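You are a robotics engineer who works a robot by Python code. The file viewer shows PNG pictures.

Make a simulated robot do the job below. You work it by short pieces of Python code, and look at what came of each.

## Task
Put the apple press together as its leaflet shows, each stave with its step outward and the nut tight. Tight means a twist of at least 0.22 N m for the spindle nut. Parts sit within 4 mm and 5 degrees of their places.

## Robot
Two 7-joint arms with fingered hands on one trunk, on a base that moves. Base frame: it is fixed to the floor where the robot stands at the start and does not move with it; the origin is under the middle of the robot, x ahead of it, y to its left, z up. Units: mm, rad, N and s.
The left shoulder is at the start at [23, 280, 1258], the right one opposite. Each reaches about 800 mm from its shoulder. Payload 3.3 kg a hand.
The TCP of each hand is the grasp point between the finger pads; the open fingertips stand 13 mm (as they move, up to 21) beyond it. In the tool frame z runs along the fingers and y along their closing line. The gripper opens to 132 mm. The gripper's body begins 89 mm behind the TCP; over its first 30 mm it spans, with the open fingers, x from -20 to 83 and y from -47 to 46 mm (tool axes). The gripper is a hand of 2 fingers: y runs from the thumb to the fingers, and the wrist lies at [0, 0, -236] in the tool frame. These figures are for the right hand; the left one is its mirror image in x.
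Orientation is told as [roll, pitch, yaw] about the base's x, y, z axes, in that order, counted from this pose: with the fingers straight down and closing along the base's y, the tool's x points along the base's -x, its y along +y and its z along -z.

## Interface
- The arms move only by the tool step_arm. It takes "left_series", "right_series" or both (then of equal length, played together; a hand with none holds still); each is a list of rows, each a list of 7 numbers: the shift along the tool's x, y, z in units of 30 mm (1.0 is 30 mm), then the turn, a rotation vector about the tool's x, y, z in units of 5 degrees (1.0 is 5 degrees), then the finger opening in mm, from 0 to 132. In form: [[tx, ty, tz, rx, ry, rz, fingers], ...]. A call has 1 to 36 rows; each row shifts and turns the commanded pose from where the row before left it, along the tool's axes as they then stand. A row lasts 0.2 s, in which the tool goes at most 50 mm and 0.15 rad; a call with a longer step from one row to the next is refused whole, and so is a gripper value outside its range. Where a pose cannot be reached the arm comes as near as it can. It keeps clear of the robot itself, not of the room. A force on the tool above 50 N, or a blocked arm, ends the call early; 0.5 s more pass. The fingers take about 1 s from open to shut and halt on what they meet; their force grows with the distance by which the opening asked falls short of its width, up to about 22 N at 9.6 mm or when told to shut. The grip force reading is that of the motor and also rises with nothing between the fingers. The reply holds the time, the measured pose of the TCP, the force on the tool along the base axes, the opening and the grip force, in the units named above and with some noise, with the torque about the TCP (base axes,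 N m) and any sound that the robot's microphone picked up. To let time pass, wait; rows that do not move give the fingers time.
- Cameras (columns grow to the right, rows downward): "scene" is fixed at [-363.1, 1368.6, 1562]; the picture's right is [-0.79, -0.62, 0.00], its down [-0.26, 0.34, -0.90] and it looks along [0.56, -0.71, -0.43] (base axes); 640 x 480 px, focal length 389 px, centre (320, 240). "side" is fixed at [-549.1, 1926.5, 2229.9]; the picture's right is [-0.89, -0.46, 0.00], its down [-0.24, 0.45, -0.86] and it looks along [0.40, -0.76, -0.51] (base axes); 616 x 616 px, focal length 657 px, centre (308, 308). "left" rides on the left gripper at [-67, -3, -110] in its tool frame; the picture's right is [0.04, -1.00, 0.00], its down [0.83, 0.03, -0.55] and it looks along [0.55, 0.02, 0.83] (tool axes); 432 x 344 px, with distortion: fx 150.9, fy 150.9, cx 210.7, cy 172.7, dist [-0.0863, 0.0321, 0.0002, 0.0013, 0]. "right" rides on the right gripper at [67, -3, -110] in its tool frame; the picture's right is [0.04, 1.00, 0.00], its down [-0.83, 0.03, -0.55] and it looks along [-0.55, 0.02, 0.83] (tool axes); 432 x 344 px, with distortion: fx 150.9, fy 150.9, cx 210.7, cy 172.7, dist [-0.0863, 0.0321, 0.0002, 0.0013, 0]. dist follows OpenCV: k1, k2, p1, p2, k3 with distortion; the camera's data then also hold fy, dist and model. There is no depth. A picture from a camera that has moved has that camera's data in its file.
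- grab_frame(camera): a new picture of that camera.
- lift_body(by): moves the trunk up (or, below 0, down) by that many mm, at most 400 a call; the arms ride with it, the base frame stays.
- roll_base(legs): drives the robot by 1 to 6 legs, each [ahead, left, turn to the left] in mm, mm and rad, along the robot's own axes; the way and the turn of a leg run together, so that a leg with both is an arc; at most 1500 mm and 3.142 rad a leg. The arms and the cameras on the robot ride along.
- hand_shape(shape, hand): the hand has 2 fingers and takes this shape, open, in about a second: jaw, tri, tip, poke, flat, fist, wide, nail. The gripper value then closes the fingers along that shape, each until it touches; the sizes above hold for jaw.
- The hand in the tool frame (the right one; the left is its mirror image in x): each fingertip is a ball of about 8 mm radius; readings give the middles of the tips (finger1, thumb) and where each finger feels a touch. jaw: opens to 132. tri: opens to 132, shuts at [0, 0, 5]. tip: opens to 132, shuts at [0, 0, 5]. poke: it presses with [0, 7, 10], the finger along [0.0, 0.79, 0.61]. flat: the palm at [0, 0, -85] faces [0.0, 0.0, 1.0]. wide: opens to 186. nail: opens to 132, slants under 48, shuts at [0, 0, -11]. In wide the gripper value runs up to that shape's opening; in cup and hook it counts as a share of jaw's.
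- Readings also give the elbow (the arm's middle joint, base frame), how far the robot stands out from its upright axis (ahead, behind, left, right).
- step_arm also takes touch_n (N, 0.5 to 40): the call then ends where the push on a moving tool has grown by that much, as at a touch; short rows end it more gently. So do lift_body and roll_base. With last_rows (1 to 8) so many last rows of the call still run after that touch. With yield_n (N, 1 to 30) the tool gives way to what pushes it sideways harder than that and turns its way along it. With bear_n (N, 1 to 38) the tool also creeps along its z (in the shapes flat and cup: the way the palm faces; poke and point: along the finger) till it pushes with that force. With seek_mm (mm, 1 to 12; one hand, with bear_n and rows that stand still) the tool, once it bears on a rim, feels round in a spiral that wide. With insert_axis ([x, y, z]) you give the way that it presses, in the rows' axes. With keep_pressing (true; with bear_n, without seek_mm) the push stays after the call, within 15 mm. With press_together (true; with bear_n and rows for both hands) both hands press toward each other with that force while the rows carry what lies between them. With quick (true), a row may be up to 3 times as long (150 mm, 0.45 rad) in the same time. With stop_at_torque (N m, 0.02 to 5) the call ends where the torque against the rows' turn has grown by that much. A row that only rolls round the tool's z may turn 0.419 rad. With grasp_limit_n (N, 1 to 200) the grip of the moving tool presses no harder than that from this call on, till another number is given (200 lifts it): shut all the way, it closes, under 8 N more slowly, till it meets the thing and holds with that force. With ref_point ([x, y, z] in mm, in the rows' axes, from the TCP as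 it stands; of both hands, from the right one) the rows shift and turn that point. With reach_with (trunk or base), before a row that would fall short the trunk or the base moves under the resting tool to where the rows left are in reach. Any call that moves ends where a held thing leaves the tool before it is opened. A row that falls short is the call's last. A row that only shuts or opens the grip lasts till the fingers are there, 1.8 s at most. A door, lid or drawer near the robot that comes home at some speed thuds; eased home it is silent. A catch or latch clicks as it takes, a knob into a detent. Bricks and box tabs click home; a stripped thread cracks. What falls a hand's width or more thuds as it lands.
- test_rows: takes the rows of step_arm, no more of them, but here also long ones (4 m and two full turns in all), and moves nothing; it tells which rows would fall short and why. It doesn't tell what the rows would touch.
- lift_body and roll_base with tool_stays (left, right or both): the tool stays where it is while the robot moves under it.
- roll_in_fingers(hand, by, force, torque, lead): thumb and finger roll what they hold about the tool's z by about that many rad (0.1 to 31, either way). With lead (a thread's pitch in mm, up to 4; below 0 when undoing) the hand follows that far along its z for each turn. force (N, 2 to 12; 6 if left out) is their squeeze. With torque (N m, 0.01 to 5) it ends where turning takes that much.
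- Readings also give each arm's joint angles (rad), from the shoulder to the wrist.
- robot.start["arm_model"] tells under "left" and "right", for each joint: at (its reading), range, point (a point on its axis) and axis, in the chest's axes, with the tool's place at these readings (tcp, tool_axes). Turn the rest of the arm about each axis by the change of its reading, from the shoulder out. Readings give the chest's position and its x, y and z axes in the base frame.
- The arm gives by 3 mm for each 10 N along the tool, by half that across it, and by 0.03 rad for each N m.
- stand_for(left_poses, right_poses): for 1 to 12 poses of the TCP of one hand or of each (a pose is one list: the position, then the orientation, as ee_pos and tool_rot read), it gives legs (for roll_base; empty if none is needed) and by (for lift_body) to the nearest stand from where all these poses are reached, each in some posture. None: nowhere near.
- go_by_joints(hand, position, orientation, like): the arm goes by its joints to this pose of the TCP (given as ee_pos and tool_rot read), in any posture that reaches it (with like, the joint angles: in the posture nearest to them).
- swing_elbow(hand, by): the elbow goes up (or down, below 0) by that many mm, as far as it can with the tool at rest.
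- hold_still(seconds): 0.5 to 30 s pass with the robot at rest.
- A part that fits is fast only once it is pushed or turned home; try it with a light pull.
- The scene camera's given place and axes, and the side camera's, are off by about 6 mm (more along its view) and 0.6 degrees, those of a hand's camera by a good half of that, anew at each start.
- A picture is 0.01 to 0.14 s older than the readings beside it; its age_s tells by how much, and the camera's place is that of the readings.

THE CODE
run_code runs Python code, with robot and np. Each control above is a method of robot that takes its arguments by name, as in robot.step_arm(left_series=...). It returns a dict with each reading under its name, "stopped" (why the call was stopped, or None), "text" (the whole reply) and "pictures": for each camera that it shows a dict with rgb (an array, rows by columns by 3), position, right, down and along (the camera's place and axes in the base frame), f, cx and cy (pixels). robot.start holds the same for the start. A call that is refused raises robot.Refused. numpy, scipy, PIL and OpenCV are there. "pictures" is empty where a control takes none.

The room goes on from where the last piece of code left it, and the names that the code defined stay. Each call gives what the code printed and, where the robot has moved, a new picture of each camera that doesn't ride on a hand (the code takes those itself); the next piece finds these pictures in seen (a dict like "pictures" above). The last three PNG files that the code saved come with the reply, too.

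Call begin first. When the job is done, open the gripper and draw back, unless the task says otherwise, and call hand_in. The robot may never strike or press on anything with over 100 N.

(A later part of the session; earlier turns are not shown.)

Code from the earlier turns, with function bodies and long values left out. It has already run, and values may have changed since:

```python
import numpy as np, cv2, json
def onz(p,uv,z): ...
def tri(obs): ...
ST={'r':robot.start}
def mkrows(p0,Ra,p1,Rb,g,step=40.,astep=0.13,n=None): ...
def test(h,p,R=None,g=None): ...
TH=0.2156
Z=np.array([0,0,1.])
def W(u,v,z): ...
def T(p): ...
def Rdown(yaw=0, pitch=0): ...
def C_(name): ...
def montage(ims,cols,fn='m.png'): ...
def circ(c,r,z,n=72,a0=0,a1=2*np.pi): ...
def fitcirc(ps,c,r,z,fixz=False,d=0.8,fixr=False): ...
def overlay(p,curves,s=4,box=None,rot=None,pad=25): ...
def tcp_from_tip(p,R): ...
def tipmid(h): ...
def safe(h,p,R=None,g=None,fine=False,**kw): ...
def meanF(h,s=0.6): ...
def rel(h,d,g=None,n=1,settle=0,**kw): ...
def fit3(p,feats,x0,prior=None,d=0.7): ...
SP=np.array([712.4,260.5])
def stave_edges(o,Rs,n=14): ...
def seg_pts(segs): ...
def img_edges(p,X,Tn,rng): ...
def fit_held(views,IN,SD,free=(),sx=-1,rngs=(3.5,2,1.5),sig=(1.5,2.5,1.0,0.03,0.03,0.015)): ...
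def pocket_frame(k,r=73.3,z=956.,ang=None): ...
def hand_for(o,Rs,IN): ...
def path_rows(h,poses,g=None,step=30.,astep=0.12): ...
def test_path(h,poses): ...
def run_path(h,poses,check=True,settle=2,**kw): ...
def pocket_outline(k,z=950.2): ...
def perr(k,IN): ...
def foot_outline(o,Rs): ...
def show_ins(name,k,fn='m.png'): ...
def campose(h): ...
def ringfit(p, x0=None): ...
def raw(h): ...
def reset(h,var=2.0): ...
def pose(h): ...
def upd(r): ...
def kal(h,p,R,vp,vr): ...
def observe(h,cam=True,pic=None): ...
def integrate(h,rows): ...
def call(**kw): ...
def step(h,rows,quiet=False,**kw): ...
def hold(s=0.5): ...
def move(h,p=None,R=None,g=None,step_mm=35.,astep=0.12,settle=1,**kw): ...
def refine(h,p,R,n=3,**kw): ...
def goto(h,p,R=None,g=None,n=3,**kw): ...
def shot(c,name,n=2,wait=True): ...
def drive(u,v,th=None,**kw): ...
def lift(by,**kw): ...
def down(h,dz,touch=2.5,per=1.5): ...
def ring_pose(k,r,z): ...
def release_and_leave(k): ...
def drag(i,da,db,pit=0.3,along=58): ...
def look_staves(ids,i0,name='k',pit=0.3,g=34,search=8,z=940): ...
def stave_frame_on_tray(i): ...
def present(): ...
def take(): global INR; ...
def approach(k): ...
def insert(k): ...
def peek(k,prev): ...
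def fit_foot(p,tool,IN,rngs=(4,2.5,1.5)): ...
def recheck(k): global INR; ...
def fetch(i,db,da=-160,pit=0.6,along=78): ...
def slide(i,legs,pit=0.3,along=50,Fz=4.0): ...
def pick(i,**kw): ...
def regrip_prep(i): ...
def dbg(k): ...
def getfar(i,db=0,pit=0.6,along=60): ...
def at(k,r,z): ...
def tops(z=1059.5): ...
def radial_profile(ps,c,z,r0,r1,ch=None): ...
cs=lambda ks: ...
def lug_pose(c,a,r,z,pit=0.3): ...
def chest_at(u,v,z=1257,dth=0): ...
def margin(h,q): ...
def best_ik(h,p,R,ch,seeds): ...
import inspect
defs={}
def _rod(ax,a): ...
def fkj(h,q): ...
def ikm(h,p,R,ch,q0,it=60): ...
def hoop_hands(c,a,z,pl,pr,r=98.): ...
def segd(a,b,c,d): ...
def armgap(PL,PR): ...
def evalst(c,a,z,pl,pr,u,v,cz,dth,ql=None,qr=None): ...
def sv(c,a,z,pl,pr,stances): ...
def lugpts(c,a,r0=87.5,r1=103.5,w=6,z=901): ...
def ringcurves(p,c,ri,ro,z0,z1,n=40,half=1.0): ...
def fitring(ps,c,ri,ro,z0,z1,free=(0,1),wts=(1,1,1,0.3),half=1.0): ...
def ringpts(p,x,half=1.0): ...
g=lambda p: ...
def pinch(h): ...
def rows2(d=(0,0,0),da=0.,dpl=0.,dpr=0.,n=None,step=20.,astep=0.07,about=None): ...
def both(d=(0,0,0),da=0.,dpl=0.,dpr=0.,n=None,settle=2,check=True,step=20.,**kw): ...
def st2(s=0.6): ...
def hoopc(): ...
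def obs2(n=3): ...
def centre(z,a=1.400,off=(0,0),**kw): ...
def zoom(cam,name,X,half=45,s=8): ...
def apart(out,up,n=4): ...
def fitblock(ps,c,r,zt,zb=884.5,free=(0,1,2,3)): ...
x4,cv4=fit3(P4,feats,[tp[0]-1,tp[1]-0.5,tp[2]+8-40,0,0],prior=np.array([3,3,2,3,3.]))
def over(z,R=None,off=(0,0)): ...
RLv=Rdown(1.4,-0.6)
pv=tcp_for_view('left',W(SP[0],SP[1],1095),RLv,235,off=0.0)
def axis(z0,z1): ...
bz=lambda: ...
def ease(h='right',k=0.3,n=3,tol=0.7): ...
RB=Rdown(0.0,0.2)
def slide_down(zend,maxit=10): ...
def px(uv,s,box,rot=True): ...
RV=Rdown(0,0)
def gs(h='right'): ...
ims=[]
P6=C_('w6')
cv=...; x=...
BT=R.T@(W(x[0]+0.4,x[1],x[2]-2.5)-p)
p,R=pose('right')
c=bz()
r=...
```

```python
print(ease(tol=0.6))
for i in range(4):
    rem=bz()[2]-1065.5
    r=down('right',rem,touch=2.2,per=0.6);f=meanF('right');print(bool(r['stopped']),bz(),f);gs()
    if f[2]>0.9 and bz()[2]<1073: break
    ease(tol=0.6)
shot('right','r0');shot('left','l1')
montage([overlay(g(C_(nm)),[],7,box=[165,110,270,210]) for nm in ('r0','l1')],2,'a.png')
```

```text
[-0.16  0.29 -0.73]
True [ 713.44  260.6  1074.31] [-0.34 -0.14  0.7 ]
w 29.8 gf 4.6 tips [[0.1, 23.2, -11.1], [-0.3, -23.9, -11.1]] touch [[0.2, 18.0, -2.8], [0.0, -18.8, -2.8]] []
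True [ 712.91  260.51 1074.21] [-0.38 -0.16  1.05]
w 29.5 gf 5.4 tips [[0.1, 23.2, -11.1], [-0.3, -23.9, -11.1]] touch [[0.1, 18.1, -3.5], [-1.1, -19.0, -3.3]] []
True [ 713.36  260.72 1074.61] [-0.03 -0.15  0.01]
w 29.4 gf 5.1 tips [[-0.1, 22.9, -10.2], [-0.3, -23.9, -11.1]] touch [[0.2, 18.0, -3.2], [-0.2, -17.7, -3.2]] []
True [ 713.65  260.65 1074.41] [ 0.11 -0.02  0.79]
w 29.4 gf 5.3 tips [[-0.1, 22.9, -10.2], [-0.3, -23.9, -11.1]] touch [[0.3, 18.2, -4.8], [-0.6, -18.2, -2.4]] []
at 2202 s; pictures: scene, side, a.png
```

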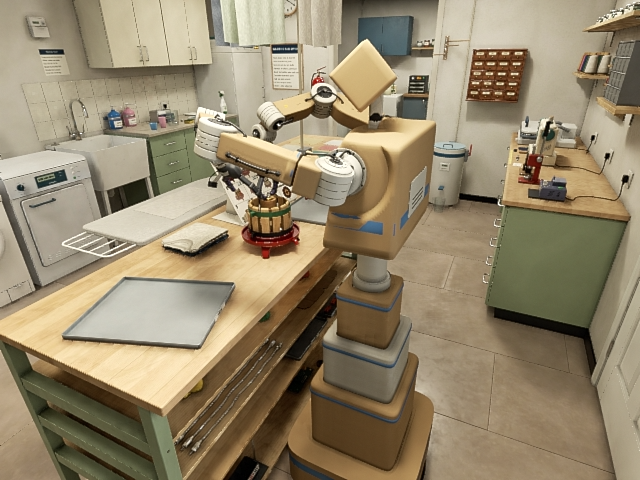

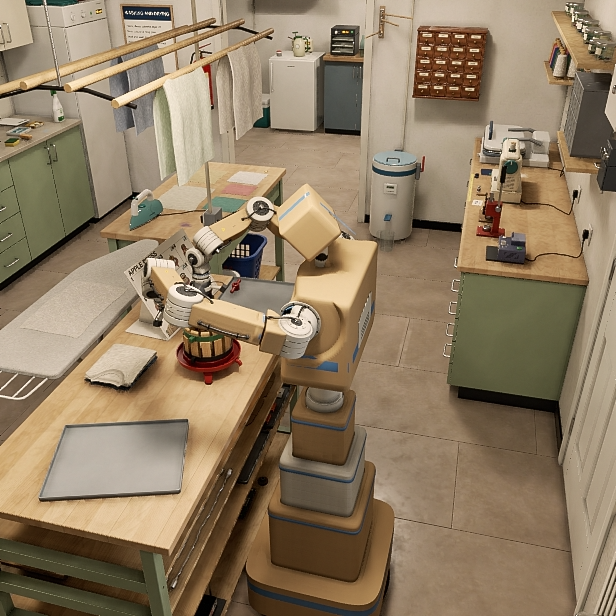

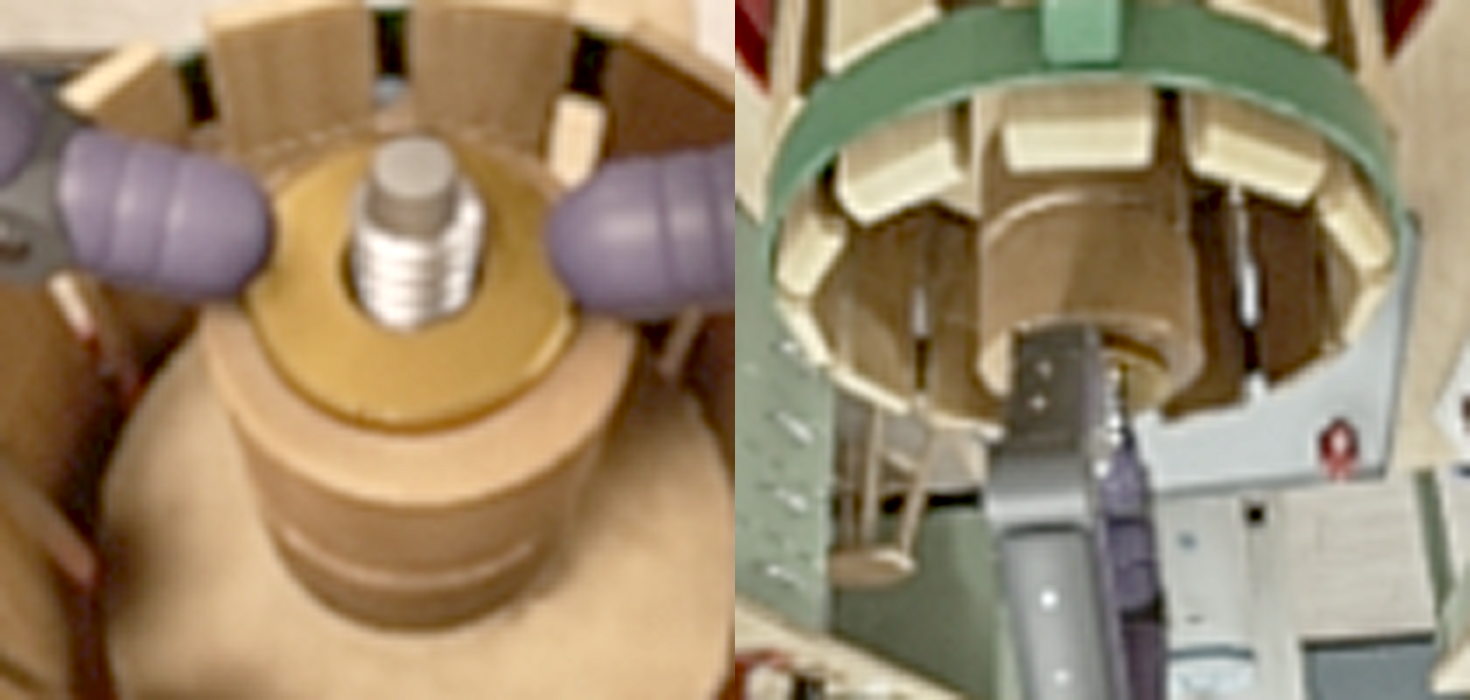

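```python
r=step('right',[[0,0,0,0,0,0,g_] for g_ in (20,28,34,40,46,48,48,48)]);gs();print(meanF('right'))
p,R=pose('right')
r=step('right',mkrows(p,R,p+Z*30,R,48,n=10),touch_n=3);print(r['stopped'],meanF('right'))
assert not r['stopped']
goto('right',pose('right')[0]+Z*25)
shot('left','l1');shot('right','r1')
x=fitcirc([C_('r1'),C_('l1')],SP,20,1075);print(x);xb=fitcirc([C_('r1'),C_('l1')],SP,27,1070);print(xb)
montage([overlay(g(C_(nm)),[circ(x,x[2],x[3],30)],8,box=[165,110,270,210]) for nm in ('r1','l1')],2,'a.png')
```

```text
w 49.1 gf 0.1 tips [[-0.5, 31.4, -10.4], [-0.2, -32.1, -10.8]] touch None []
[ 0.15  0.11 -0.21]
None [-0.01 -0.24  0.12]
[ 712.43  259.62   20.46 1075.77]
[ 713.54  259.24   27.85 1069.69]
at 2213 s; pictures: scene, side, a.png
```

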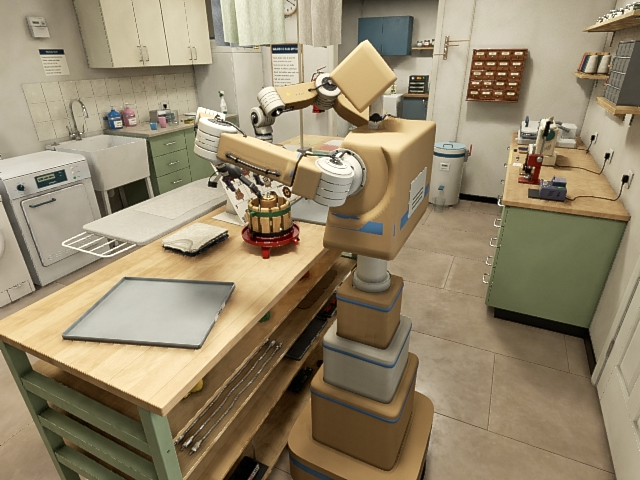

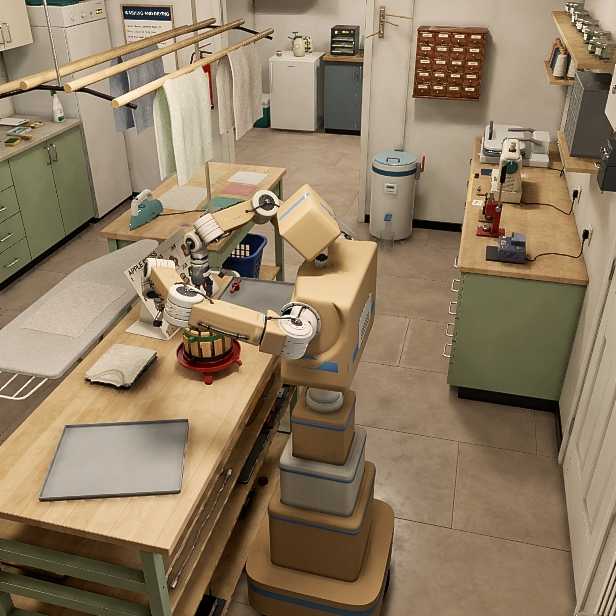

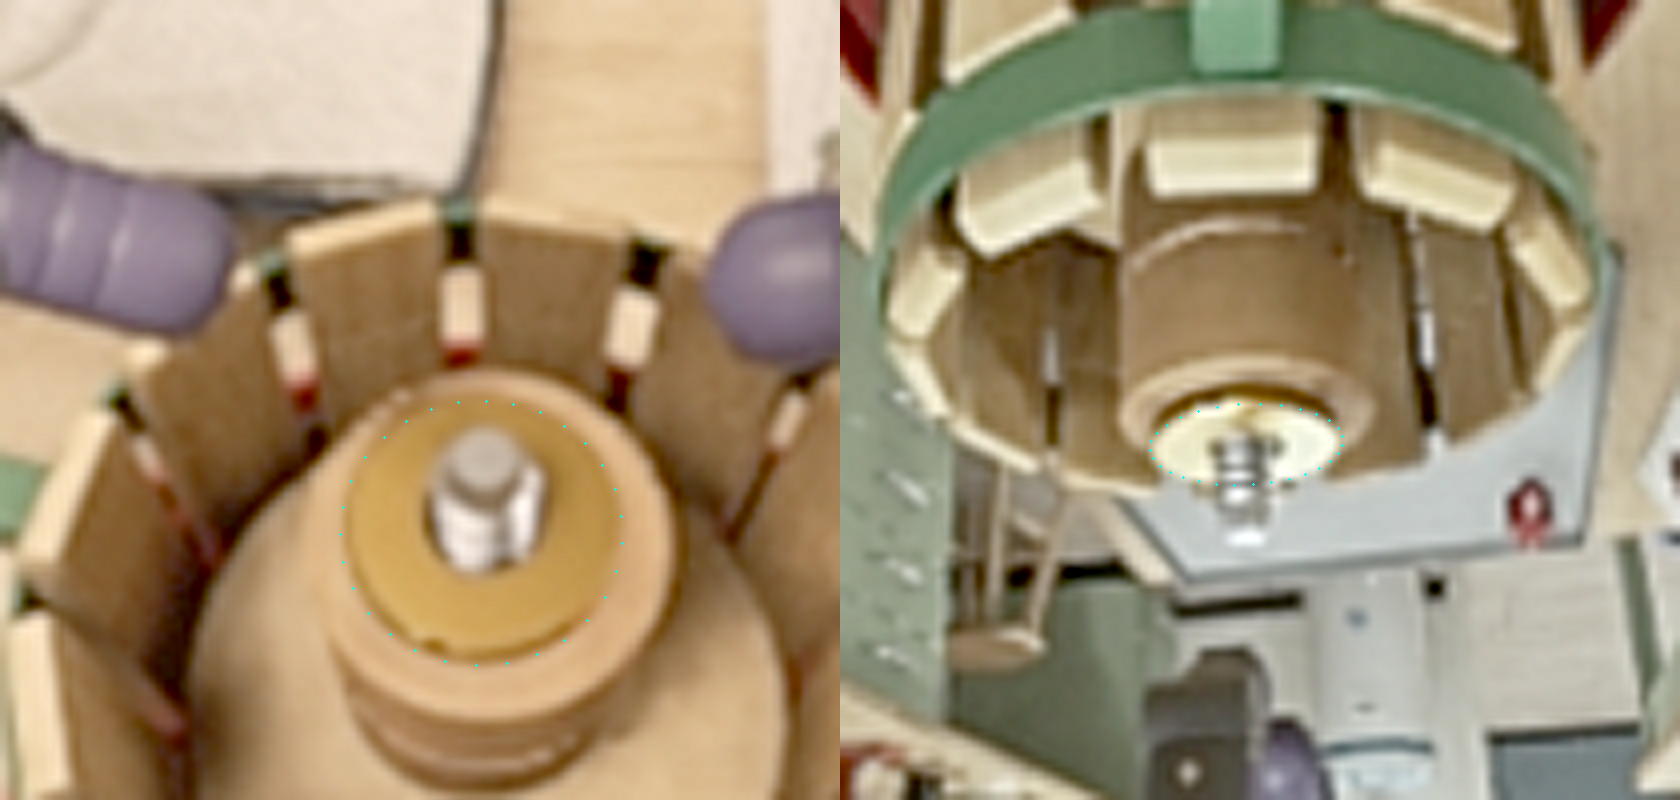

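```python
step('left',[[0,0,0,0,0,0,40]]*4)
run_path('left',[(W(700,490,1165),Rdown(1.1,-0.4)),(W(640,660,1185),Rdown(0.4,0.0))])
run_path('right',[(W(712,200,1150),RV),(W(730,50,1130),RB)])
r=upd(robot.hand_shape(shape='jaw',hand='right'));hold();reset('right')
step('right',[[0,0,0,0,0,0,g_] for g_ in (110,90,70,70,70)],grasp_limit_n=200)
r=drive(272,20,TH);print(r['stopped'],T(pose('left')[0]),T(pose('right')[0]))
safe('left',pose('left')[0]+W(-40,60,10))
lift(-50);print(ST['r']['chest position'],T(pose('left')[0]))
safe('right',tcp_from_tip(W(815,-275,965),RB),RB,fine=True);shot('right','n1')
goto('right',tcp_from_tip(W(812,-275,935),RB),RB);shot('right','n2')
x=fitcirc([C_('n1'),C_('n2')],(817,-275),14,912);print(x);xh=fitcirc([C_('n1'),C_('n2')],x[:2],7,x[3],fixz=True);print(xh)
montage([overlay(g(C_(nm)),[circ(x,x[2],x[3],30)],6,box=[140,110,295,230]) for nm in ('n1','n2')],2,'a.png')
```

```text
base uv [270.36  13.57] 0.215 None
None [ 632.88  339.98 1185.8 ] [ 726.01 -269.25 1130.2 ]
[268.3, 72.1, 1237.7] [ 593.49  400.81 1146.  ]
[ 816.77 -275.58   10.37  914.37]
[ 812.32 -275.48    6.85  914.37]
at 2240 s; pictures: scene, side, a.png
```

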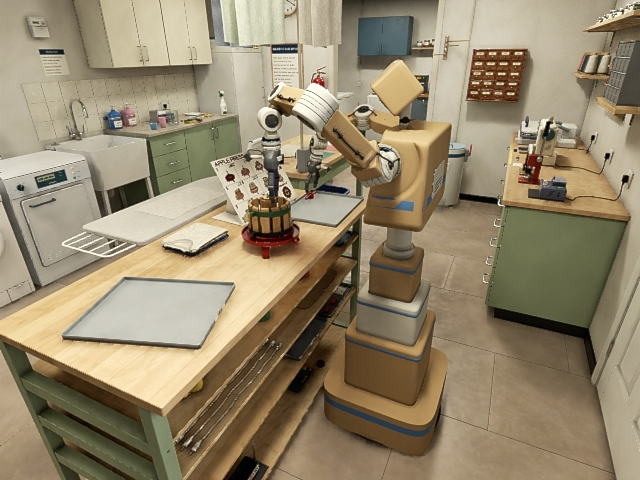

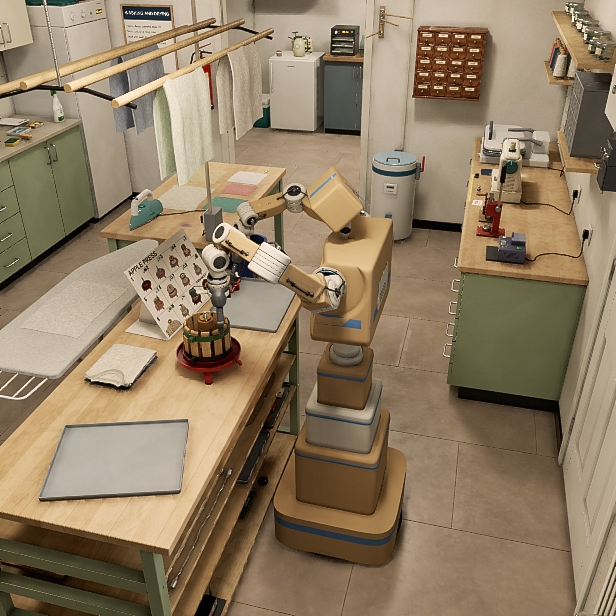

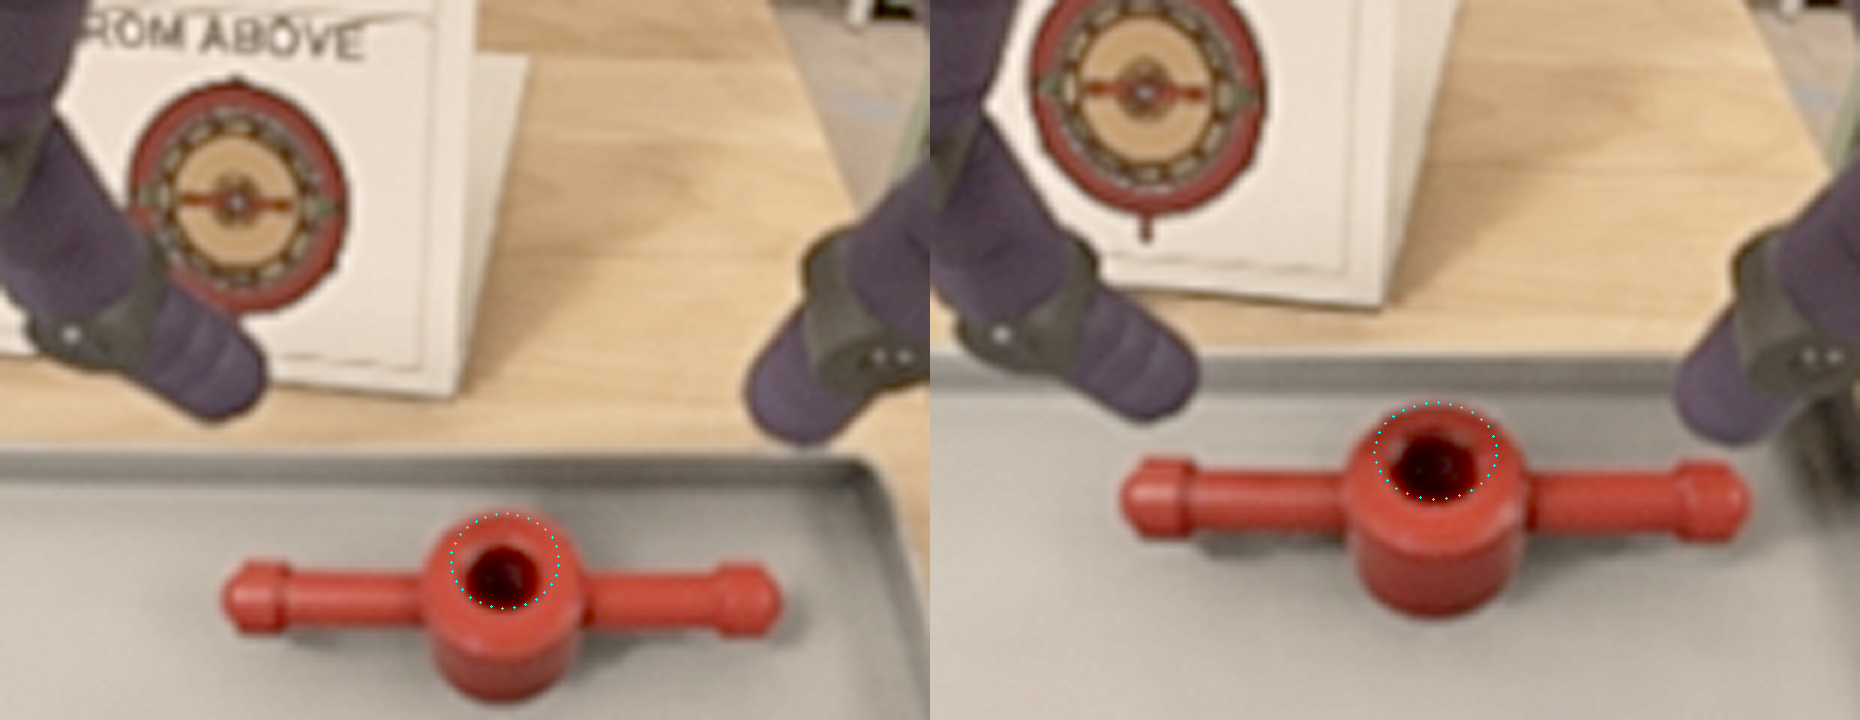

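```python
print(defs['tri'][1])
bx=[140,110,295,230];N1,N2=C_('n1'),C_('n2')
def tr(a,b): 
    o=tri([N1,N2],[px(a,6,bx),px((b[0]-930,b[1]),6,bx)]) if list(inspect.signature(tri).parameters)[:2]!=['obs'] else None
    return o
try:
    for a,b in [((503,575),(1434,466)),((222,597),(1121,497)),((782,602),(1749,502)),((503,702),(1434,616))]: print(tr(a,b))
except Exception as e: print(e)
for nm,P,uv,z in [('hole',N2,(504,466),912),('hole',N1,(503,575),912),('bottom near',N2,(504,616),885),('bottom near',N1,(503,702),885),('endL',N2,(191,497),903),('endR',N2,(819,502),903),('endL',N1,(222,597),903),('endR',N1,(782,602),903),('hubL',N2,(413,485),908),('hubR',N2,(597,487),908),('wall',N2,(504,393),884.5)]:
    print(nm,T(onz(P,px(uv,6,bx),z)).round(1))
```

```text
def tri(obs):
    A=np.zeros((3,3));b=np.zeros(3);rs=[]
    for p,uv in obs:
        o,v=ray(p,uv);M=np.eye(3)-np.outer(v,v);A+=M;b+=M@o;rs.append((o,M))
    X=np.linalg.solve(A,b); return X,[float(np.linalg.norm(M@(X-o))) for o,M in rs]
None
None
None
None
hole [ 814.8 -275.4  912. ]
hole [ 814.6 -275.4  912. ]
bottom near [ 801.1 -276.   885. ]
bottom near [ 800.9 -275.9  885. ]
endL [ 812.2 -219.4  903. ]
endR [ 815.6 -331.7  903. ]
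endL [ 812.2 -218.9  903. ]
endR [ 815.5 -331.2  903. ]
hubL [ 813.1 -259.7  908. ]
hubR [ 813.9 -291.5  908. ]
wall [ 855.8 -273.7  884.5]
at 2240 s; pictures: none, as the robot has not moved
```

```python
NT=np.array([814.8,-275.5]);RN=Rdown(1.0,0.25)
step('right',[[0,0,0,0,0,0,g_] for g_ in (56,46,44,44)])
safe('right',tcp_from_tip(W(NT[0],NT[1],950),RN),RN)
print(test('right',tcp_from_tip(W(NT[0],NT[1],900),RN),RN))
goto('right',tcp_from_tip(W(NT[0],NT[1],925),RN),RN);shot('right','n3')
r=down('right',925-901.5,touch=2.0,per=1.0);print(r['stopped'],T(tipmid('right')),meanF('right'),r.get('right_touch'))
shot('right','n4')
montage([overlay(g(C_(nm)),[circ(NT,15.5,911,30),circ(NT,7,912,20)],6,box=[140,100,295,230]) for nm in ('n3','n4')],2,'a.png')
```

```text
every row is in reach
right fingertips at the last pose, as now bent (base frame): [[827.0, -84.0, 899.0], [885.0, -105.0, 899.0]]
None [ 814.84 -275.43  901.69] [0.55 0.07 0.1 ] None
at 2255 s; pictures: scene, side, a.png
```

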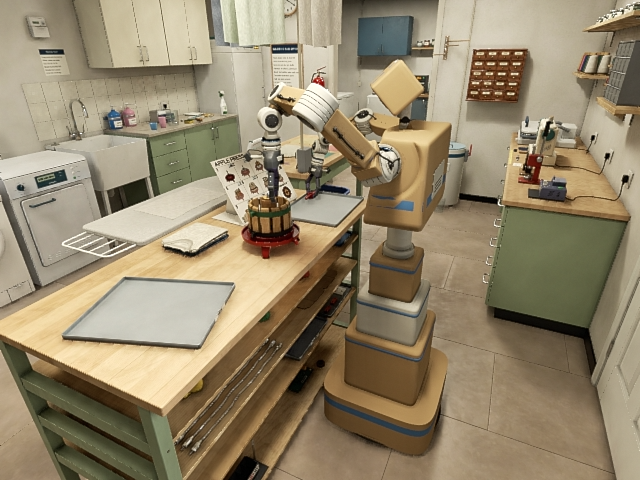

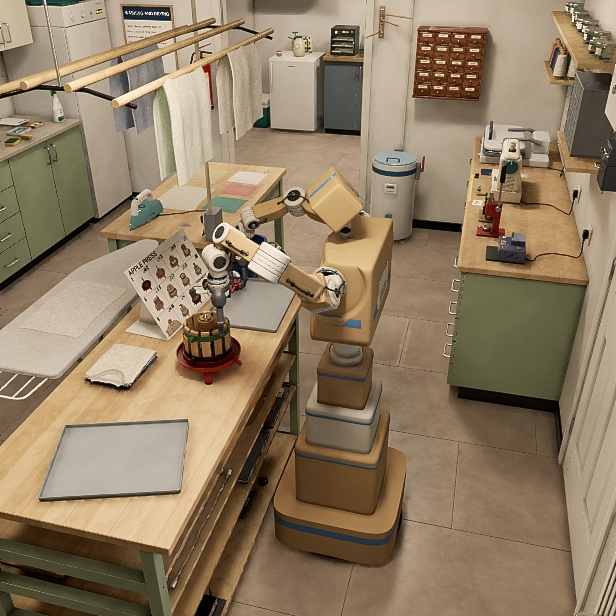

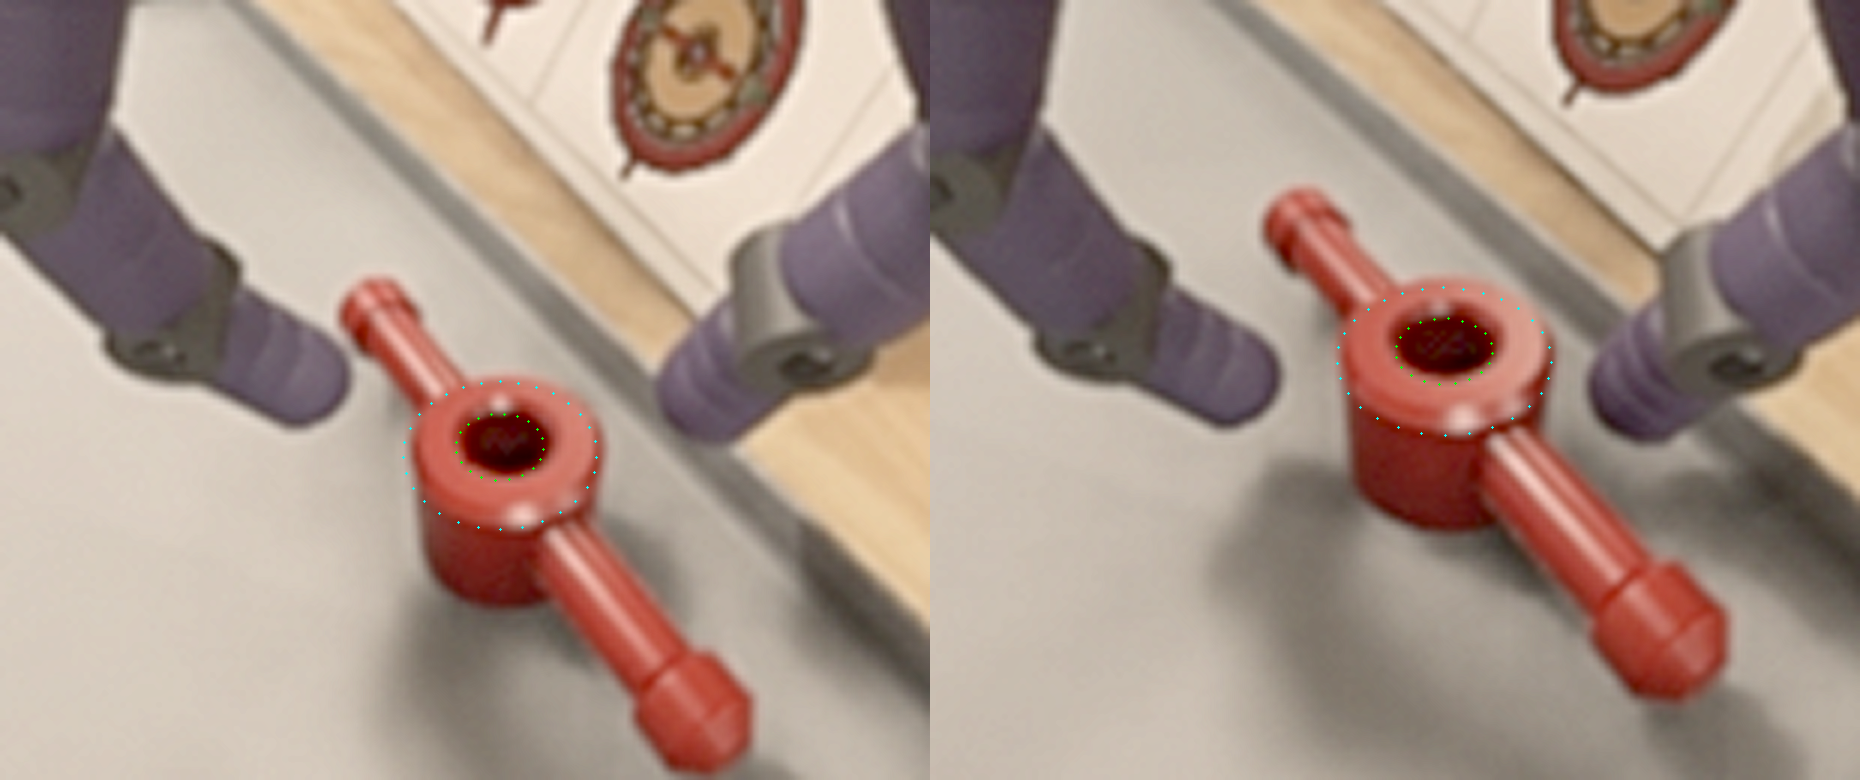

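```python
r=step('right',[[0,0,0,0,0,0,g_] for g_ in (40,36,32,28,24,20,16,12,12,12)],grasp_limit_n=16);gs()
assert ST['r']['right_gripper_force']>12 and ST['r']['right_width']>22
rel('right',(0,0,14),n=4,settle=2);gs();print(meanF('right'));shot('right','n5')
tp=T(tipmid('right'));RN2=Rdown(0.1,0.25)
run_path('right',[(tcp_from_tip(W(770,-250,tp[2]),RN),RN),(tcp_from_tip(W(715,-215,tp[2]),RN2),RN2)],step=12.,astep=0.08)
shot('right','n6');gs()
r=down('right',19,touch=2.0,per=0.8);print(r['stopped'],T(tipmid('right')),meanF('right'))
assert r['stopped']
r=step('right',[[0,0,0,0,0,0,g_] for g_ in (18,24,28,32,36,40,44,44)]);gs()
shot('right','n7')
montage([overlay(g(C_(nm)),[],4,box=[140,100,295,230]) for nm in ('n5','n6','n7')],3,'a.png')
```

```text
w 29.6 gf 15.5 tips [[-0.2, 18.5, 4.7], [0.6, -22.3, 4.7]] touch [[-1.0, 13.9, 3.6], [0.5, -16.2, 2.7]] []
w 29.6 gf 15.6 tips [[-0.2, 18.5, 4.7], [0.6, -22.3, 4.7]] touch [[-0.5, 14.1, 3.8], [1.5, -16.1, 2.4]] []
[ 0.01  0.29 -1.73]
w 29.4 gf 16.0 tips [[-0.2, 18.5, 4.7], [0.6, -22.3, 4.7]] touch [[-0.6, 14.3, 4.0], [0.8, -16.2, 2.7]] []
stopped in row 18 (right hand): the force on the tool changed by as much as was asked; the commanded pose now lies on the row's line, as far along as the tool got [ 714.22 -214.59  904.96] [-0.11 -0.07 -1.85]
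w 44.4 gf 0.1 tips [[0.2, 29.0, 4.9], [-0.8, -29.7, 4.4]] touch None []
at 2272 s; pictures: scene, side, a.png
```

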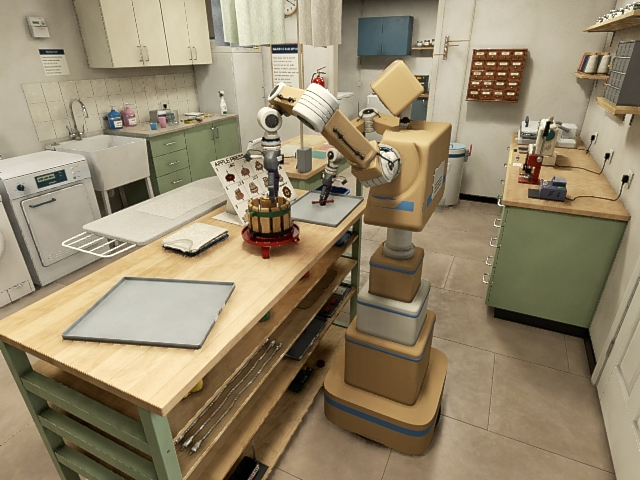

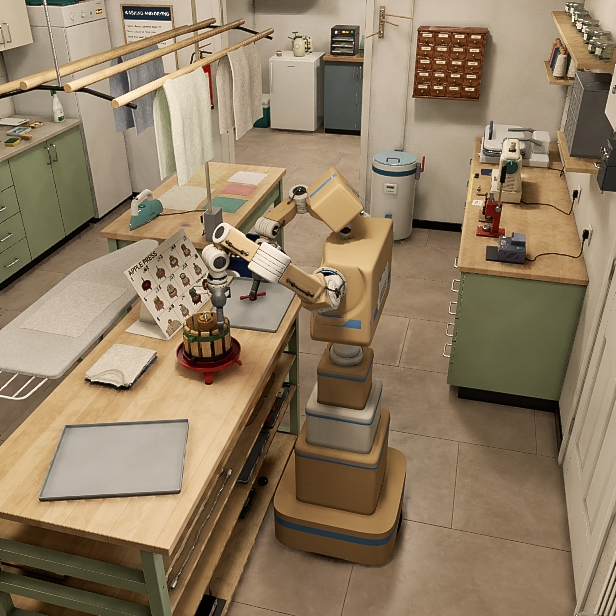

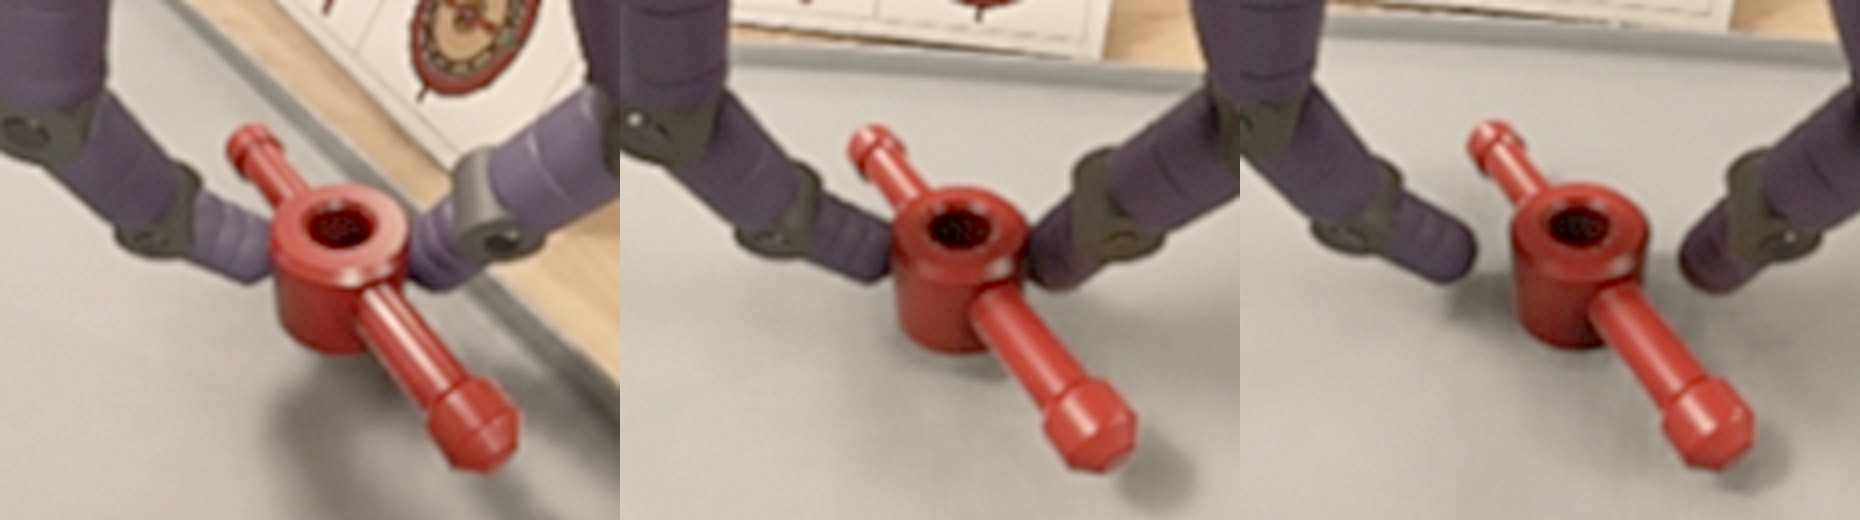

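```python
rel('right',(0,0,35),n=5)
RG=Rdown(0.70,0)
safe('right',tcp_from_tip(W(714.5,-215.5,945),RG),RG,fine=True);shot('right','n1')
goto('right',tcp_from_tip(W(714.5,-215.5,924),RG),RG);shot('right','n2')
N1,N2=C_('n1'),C_('n2')
def fitnut(ps,c,zt,a,zb=None,tilt=False):
    b=a+np.pi
    feats=[(15.3,-1.0,a+0.5,a+np.pi-0.5),(15.3,-1.0,b+0.5,b+np.pi-0.5),(7.0,-1.0,0,2*np.pi),(15.3,-27,b+0.5,b+1.2),(15.3,-27,b-1.2,b-0.5)]
    return fit3(ps,feats,[c[0],c[1],zt,0,0],prior=np.array([3,3,2,3,3.]) if tilt else np.array([3,3,2,.2,.2]))
x,cv=fitnut([N1,N2],(714.5,-215.5),913,0.7);print(x)
def hpts(c,a,z): return np.array([W(c[0]+s*np.cos(a),c[1]+s*np.sin(a),z) for s in np.arange(-56,57,4)])
montage([overlay(g(P),cv+[hpts(x,0.7,x[2]-9)],6,box=[150,100,285,260]) for P in (N1,N2)],2,'a.png')
```

```text
[ 716.58 -215.77  914.28    0.36   -0.04]
at 2282 s; pictures: scene, side, a.png
```

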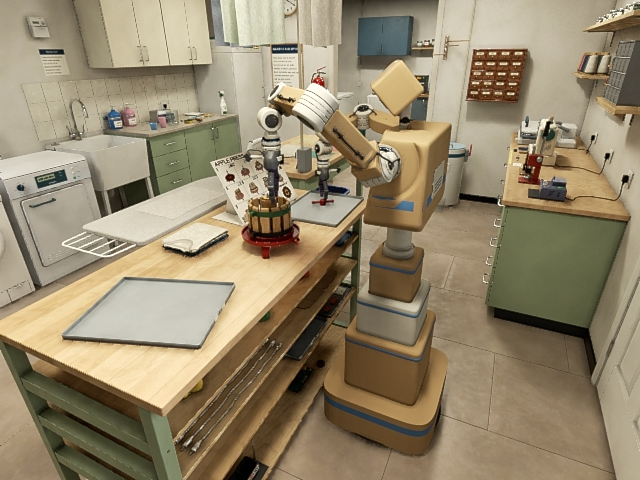

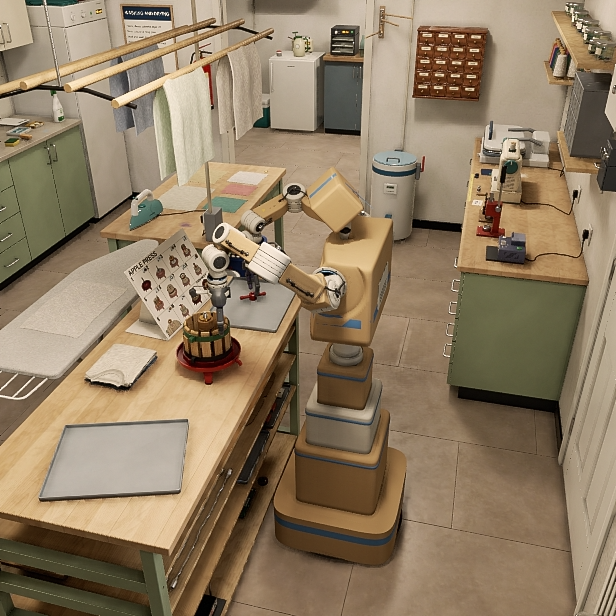

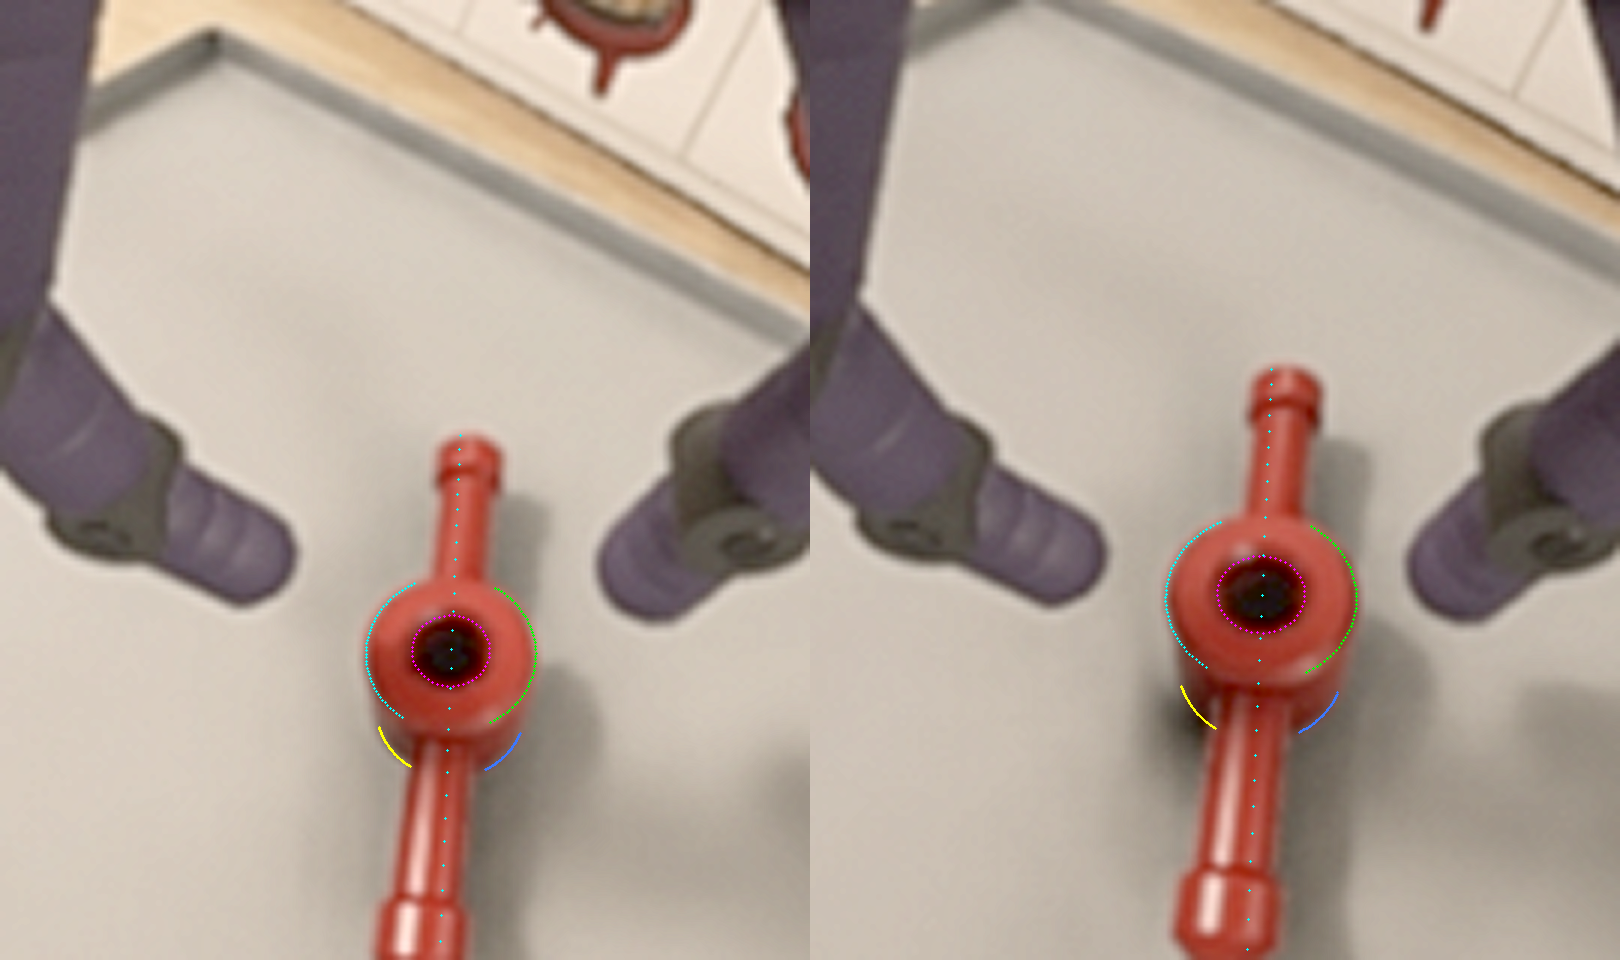

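```python
NT=x[:2].copy();RG=Rdown(0.65,0)
goto('right',tcp_from_tip(W(NT[0],NT[1],920),RG),RG)
r=down('right',920-902.5,touch=2.0,per=1.0);print(r['stopped'],T(tipmid('right')),meanF('right'),r.get('right_touch'))
shot('right','n3')
r=step('right',[[0,0,0,0,0,0,g_] for g_ in (40,36,32,28,24,20,16,12,8,4,4)],grasp_limit_n=200);gs();print(meanF('right'))
assert ST['r']['right_gripper_force']>18 and ST['r']['right_width']>22
shot('right','n4')
rel('right',(0,0,30),n=6,settle=2);gs();print(meanF('right'));shot('right','n5')
tp=T(tipmid('right'))
x4,cv4=fitnut([C_('n4')],NT,914,0.65,tilt=True);print(x4)
x,cv=fitnut([C_('n5')],NT,944,0.65,tilt=True);print(x,tp)
p,R=pose('right');print(R.T@(W(*x[:3])-p))
montage([overlay(g(C_('n4')),cv4,6,box=[165,100,270,260]),overlay(g(C_('n5')),cv+[hpts(x,0.65,x[2]-9)],6,box=[165,100,270,260])],2,'a.png')
```

```text
None [ 716.63 -215.81  902.44] [ 0.25 -0.27 -0.08] None
w 29.3 gf 9.7 tips [[0.3, 19.8, 4.1], [0.1, -23.3, 3.6]] touch [[-2.0, 15.3, 3.5], [-0.2, -16.8, 4.5]] []
[-0.23 -0.72  0.63]
Traceback (most recent call last):
  File "code174", line 6, in <module>
    assert ST['r']['right_gripper_force']>18 and ST['r']['right_width']>22
           ^^^^^^^^^^^^^^^^^^^^^^^^^^^^^^^^^^^^^^^^^^^^^^^^^^^^^^^^^^^^^^^
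AssertionError
at 2294 s; pictures: scene, side
```

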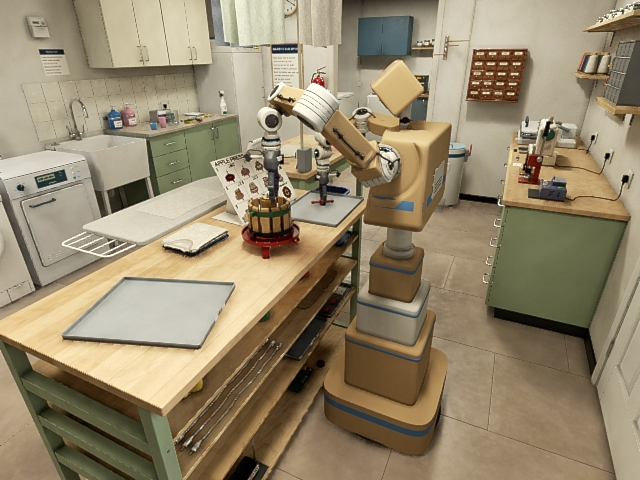

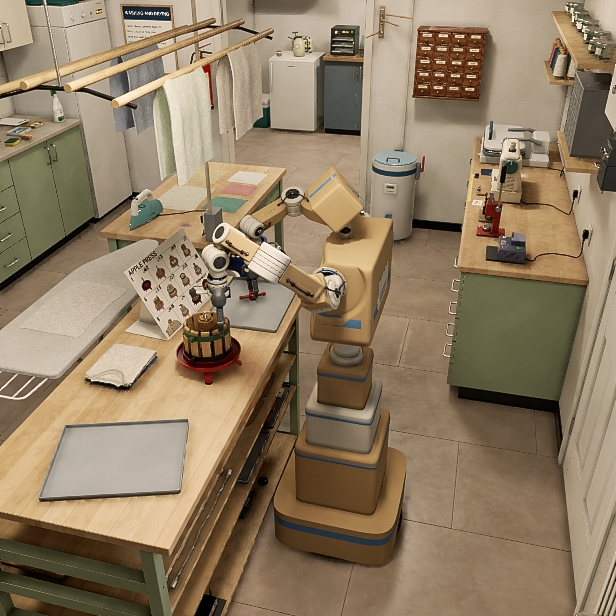

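```python
gs();shot('right','n4')
r=step('right',[[0,0,0,0,0,0,0]]*4);gs();print(r['text'][-400:])
shot('right','n5')
montage([overlay(g(C_(n)),[],6,box=[165,100,270,260]) for n in ('n3','n4','n5')],3,'a.png')
```

```text
w 29.3 gf 10.2 tips [[0.3, 19.8, 4.1], [0.1, -23.3, 3.6]] touch [[-1.7, 15.7, 4.0], [-1.4, -17.4, 3.8]] []
w 29.3 gf 10.1 tips [[0.3, 19.8, 4.1], [0.1, -23.3, 3.6]] touch [[-1.8, 14.7, 3.2], [-0.8, -16.4, 3.7]] []
, -2.03, 1.429, -1.204, 0.222, 0.412]
right_elbow: [633.1, -218.8, 1277.6]
right joints allow a turn about the tool's z of: [2.618, -3.665]
trunk travel left (down, up): [-520.0, 241.0]
robot x, y, heading: [261.2, 71.1, 0.215]
stands out: [495.0, 298.0, 552.0, 433.0]
chest position: [266.9, 71.7, 1237.4]
chest axes: [[0.9772, 0.2113, -0.0193], [-0.2114, 0.9774, -0.0008], [0.0187, 0.0048, 0.9998]]
at 2296 s; pictures: scene, side, a.png
```

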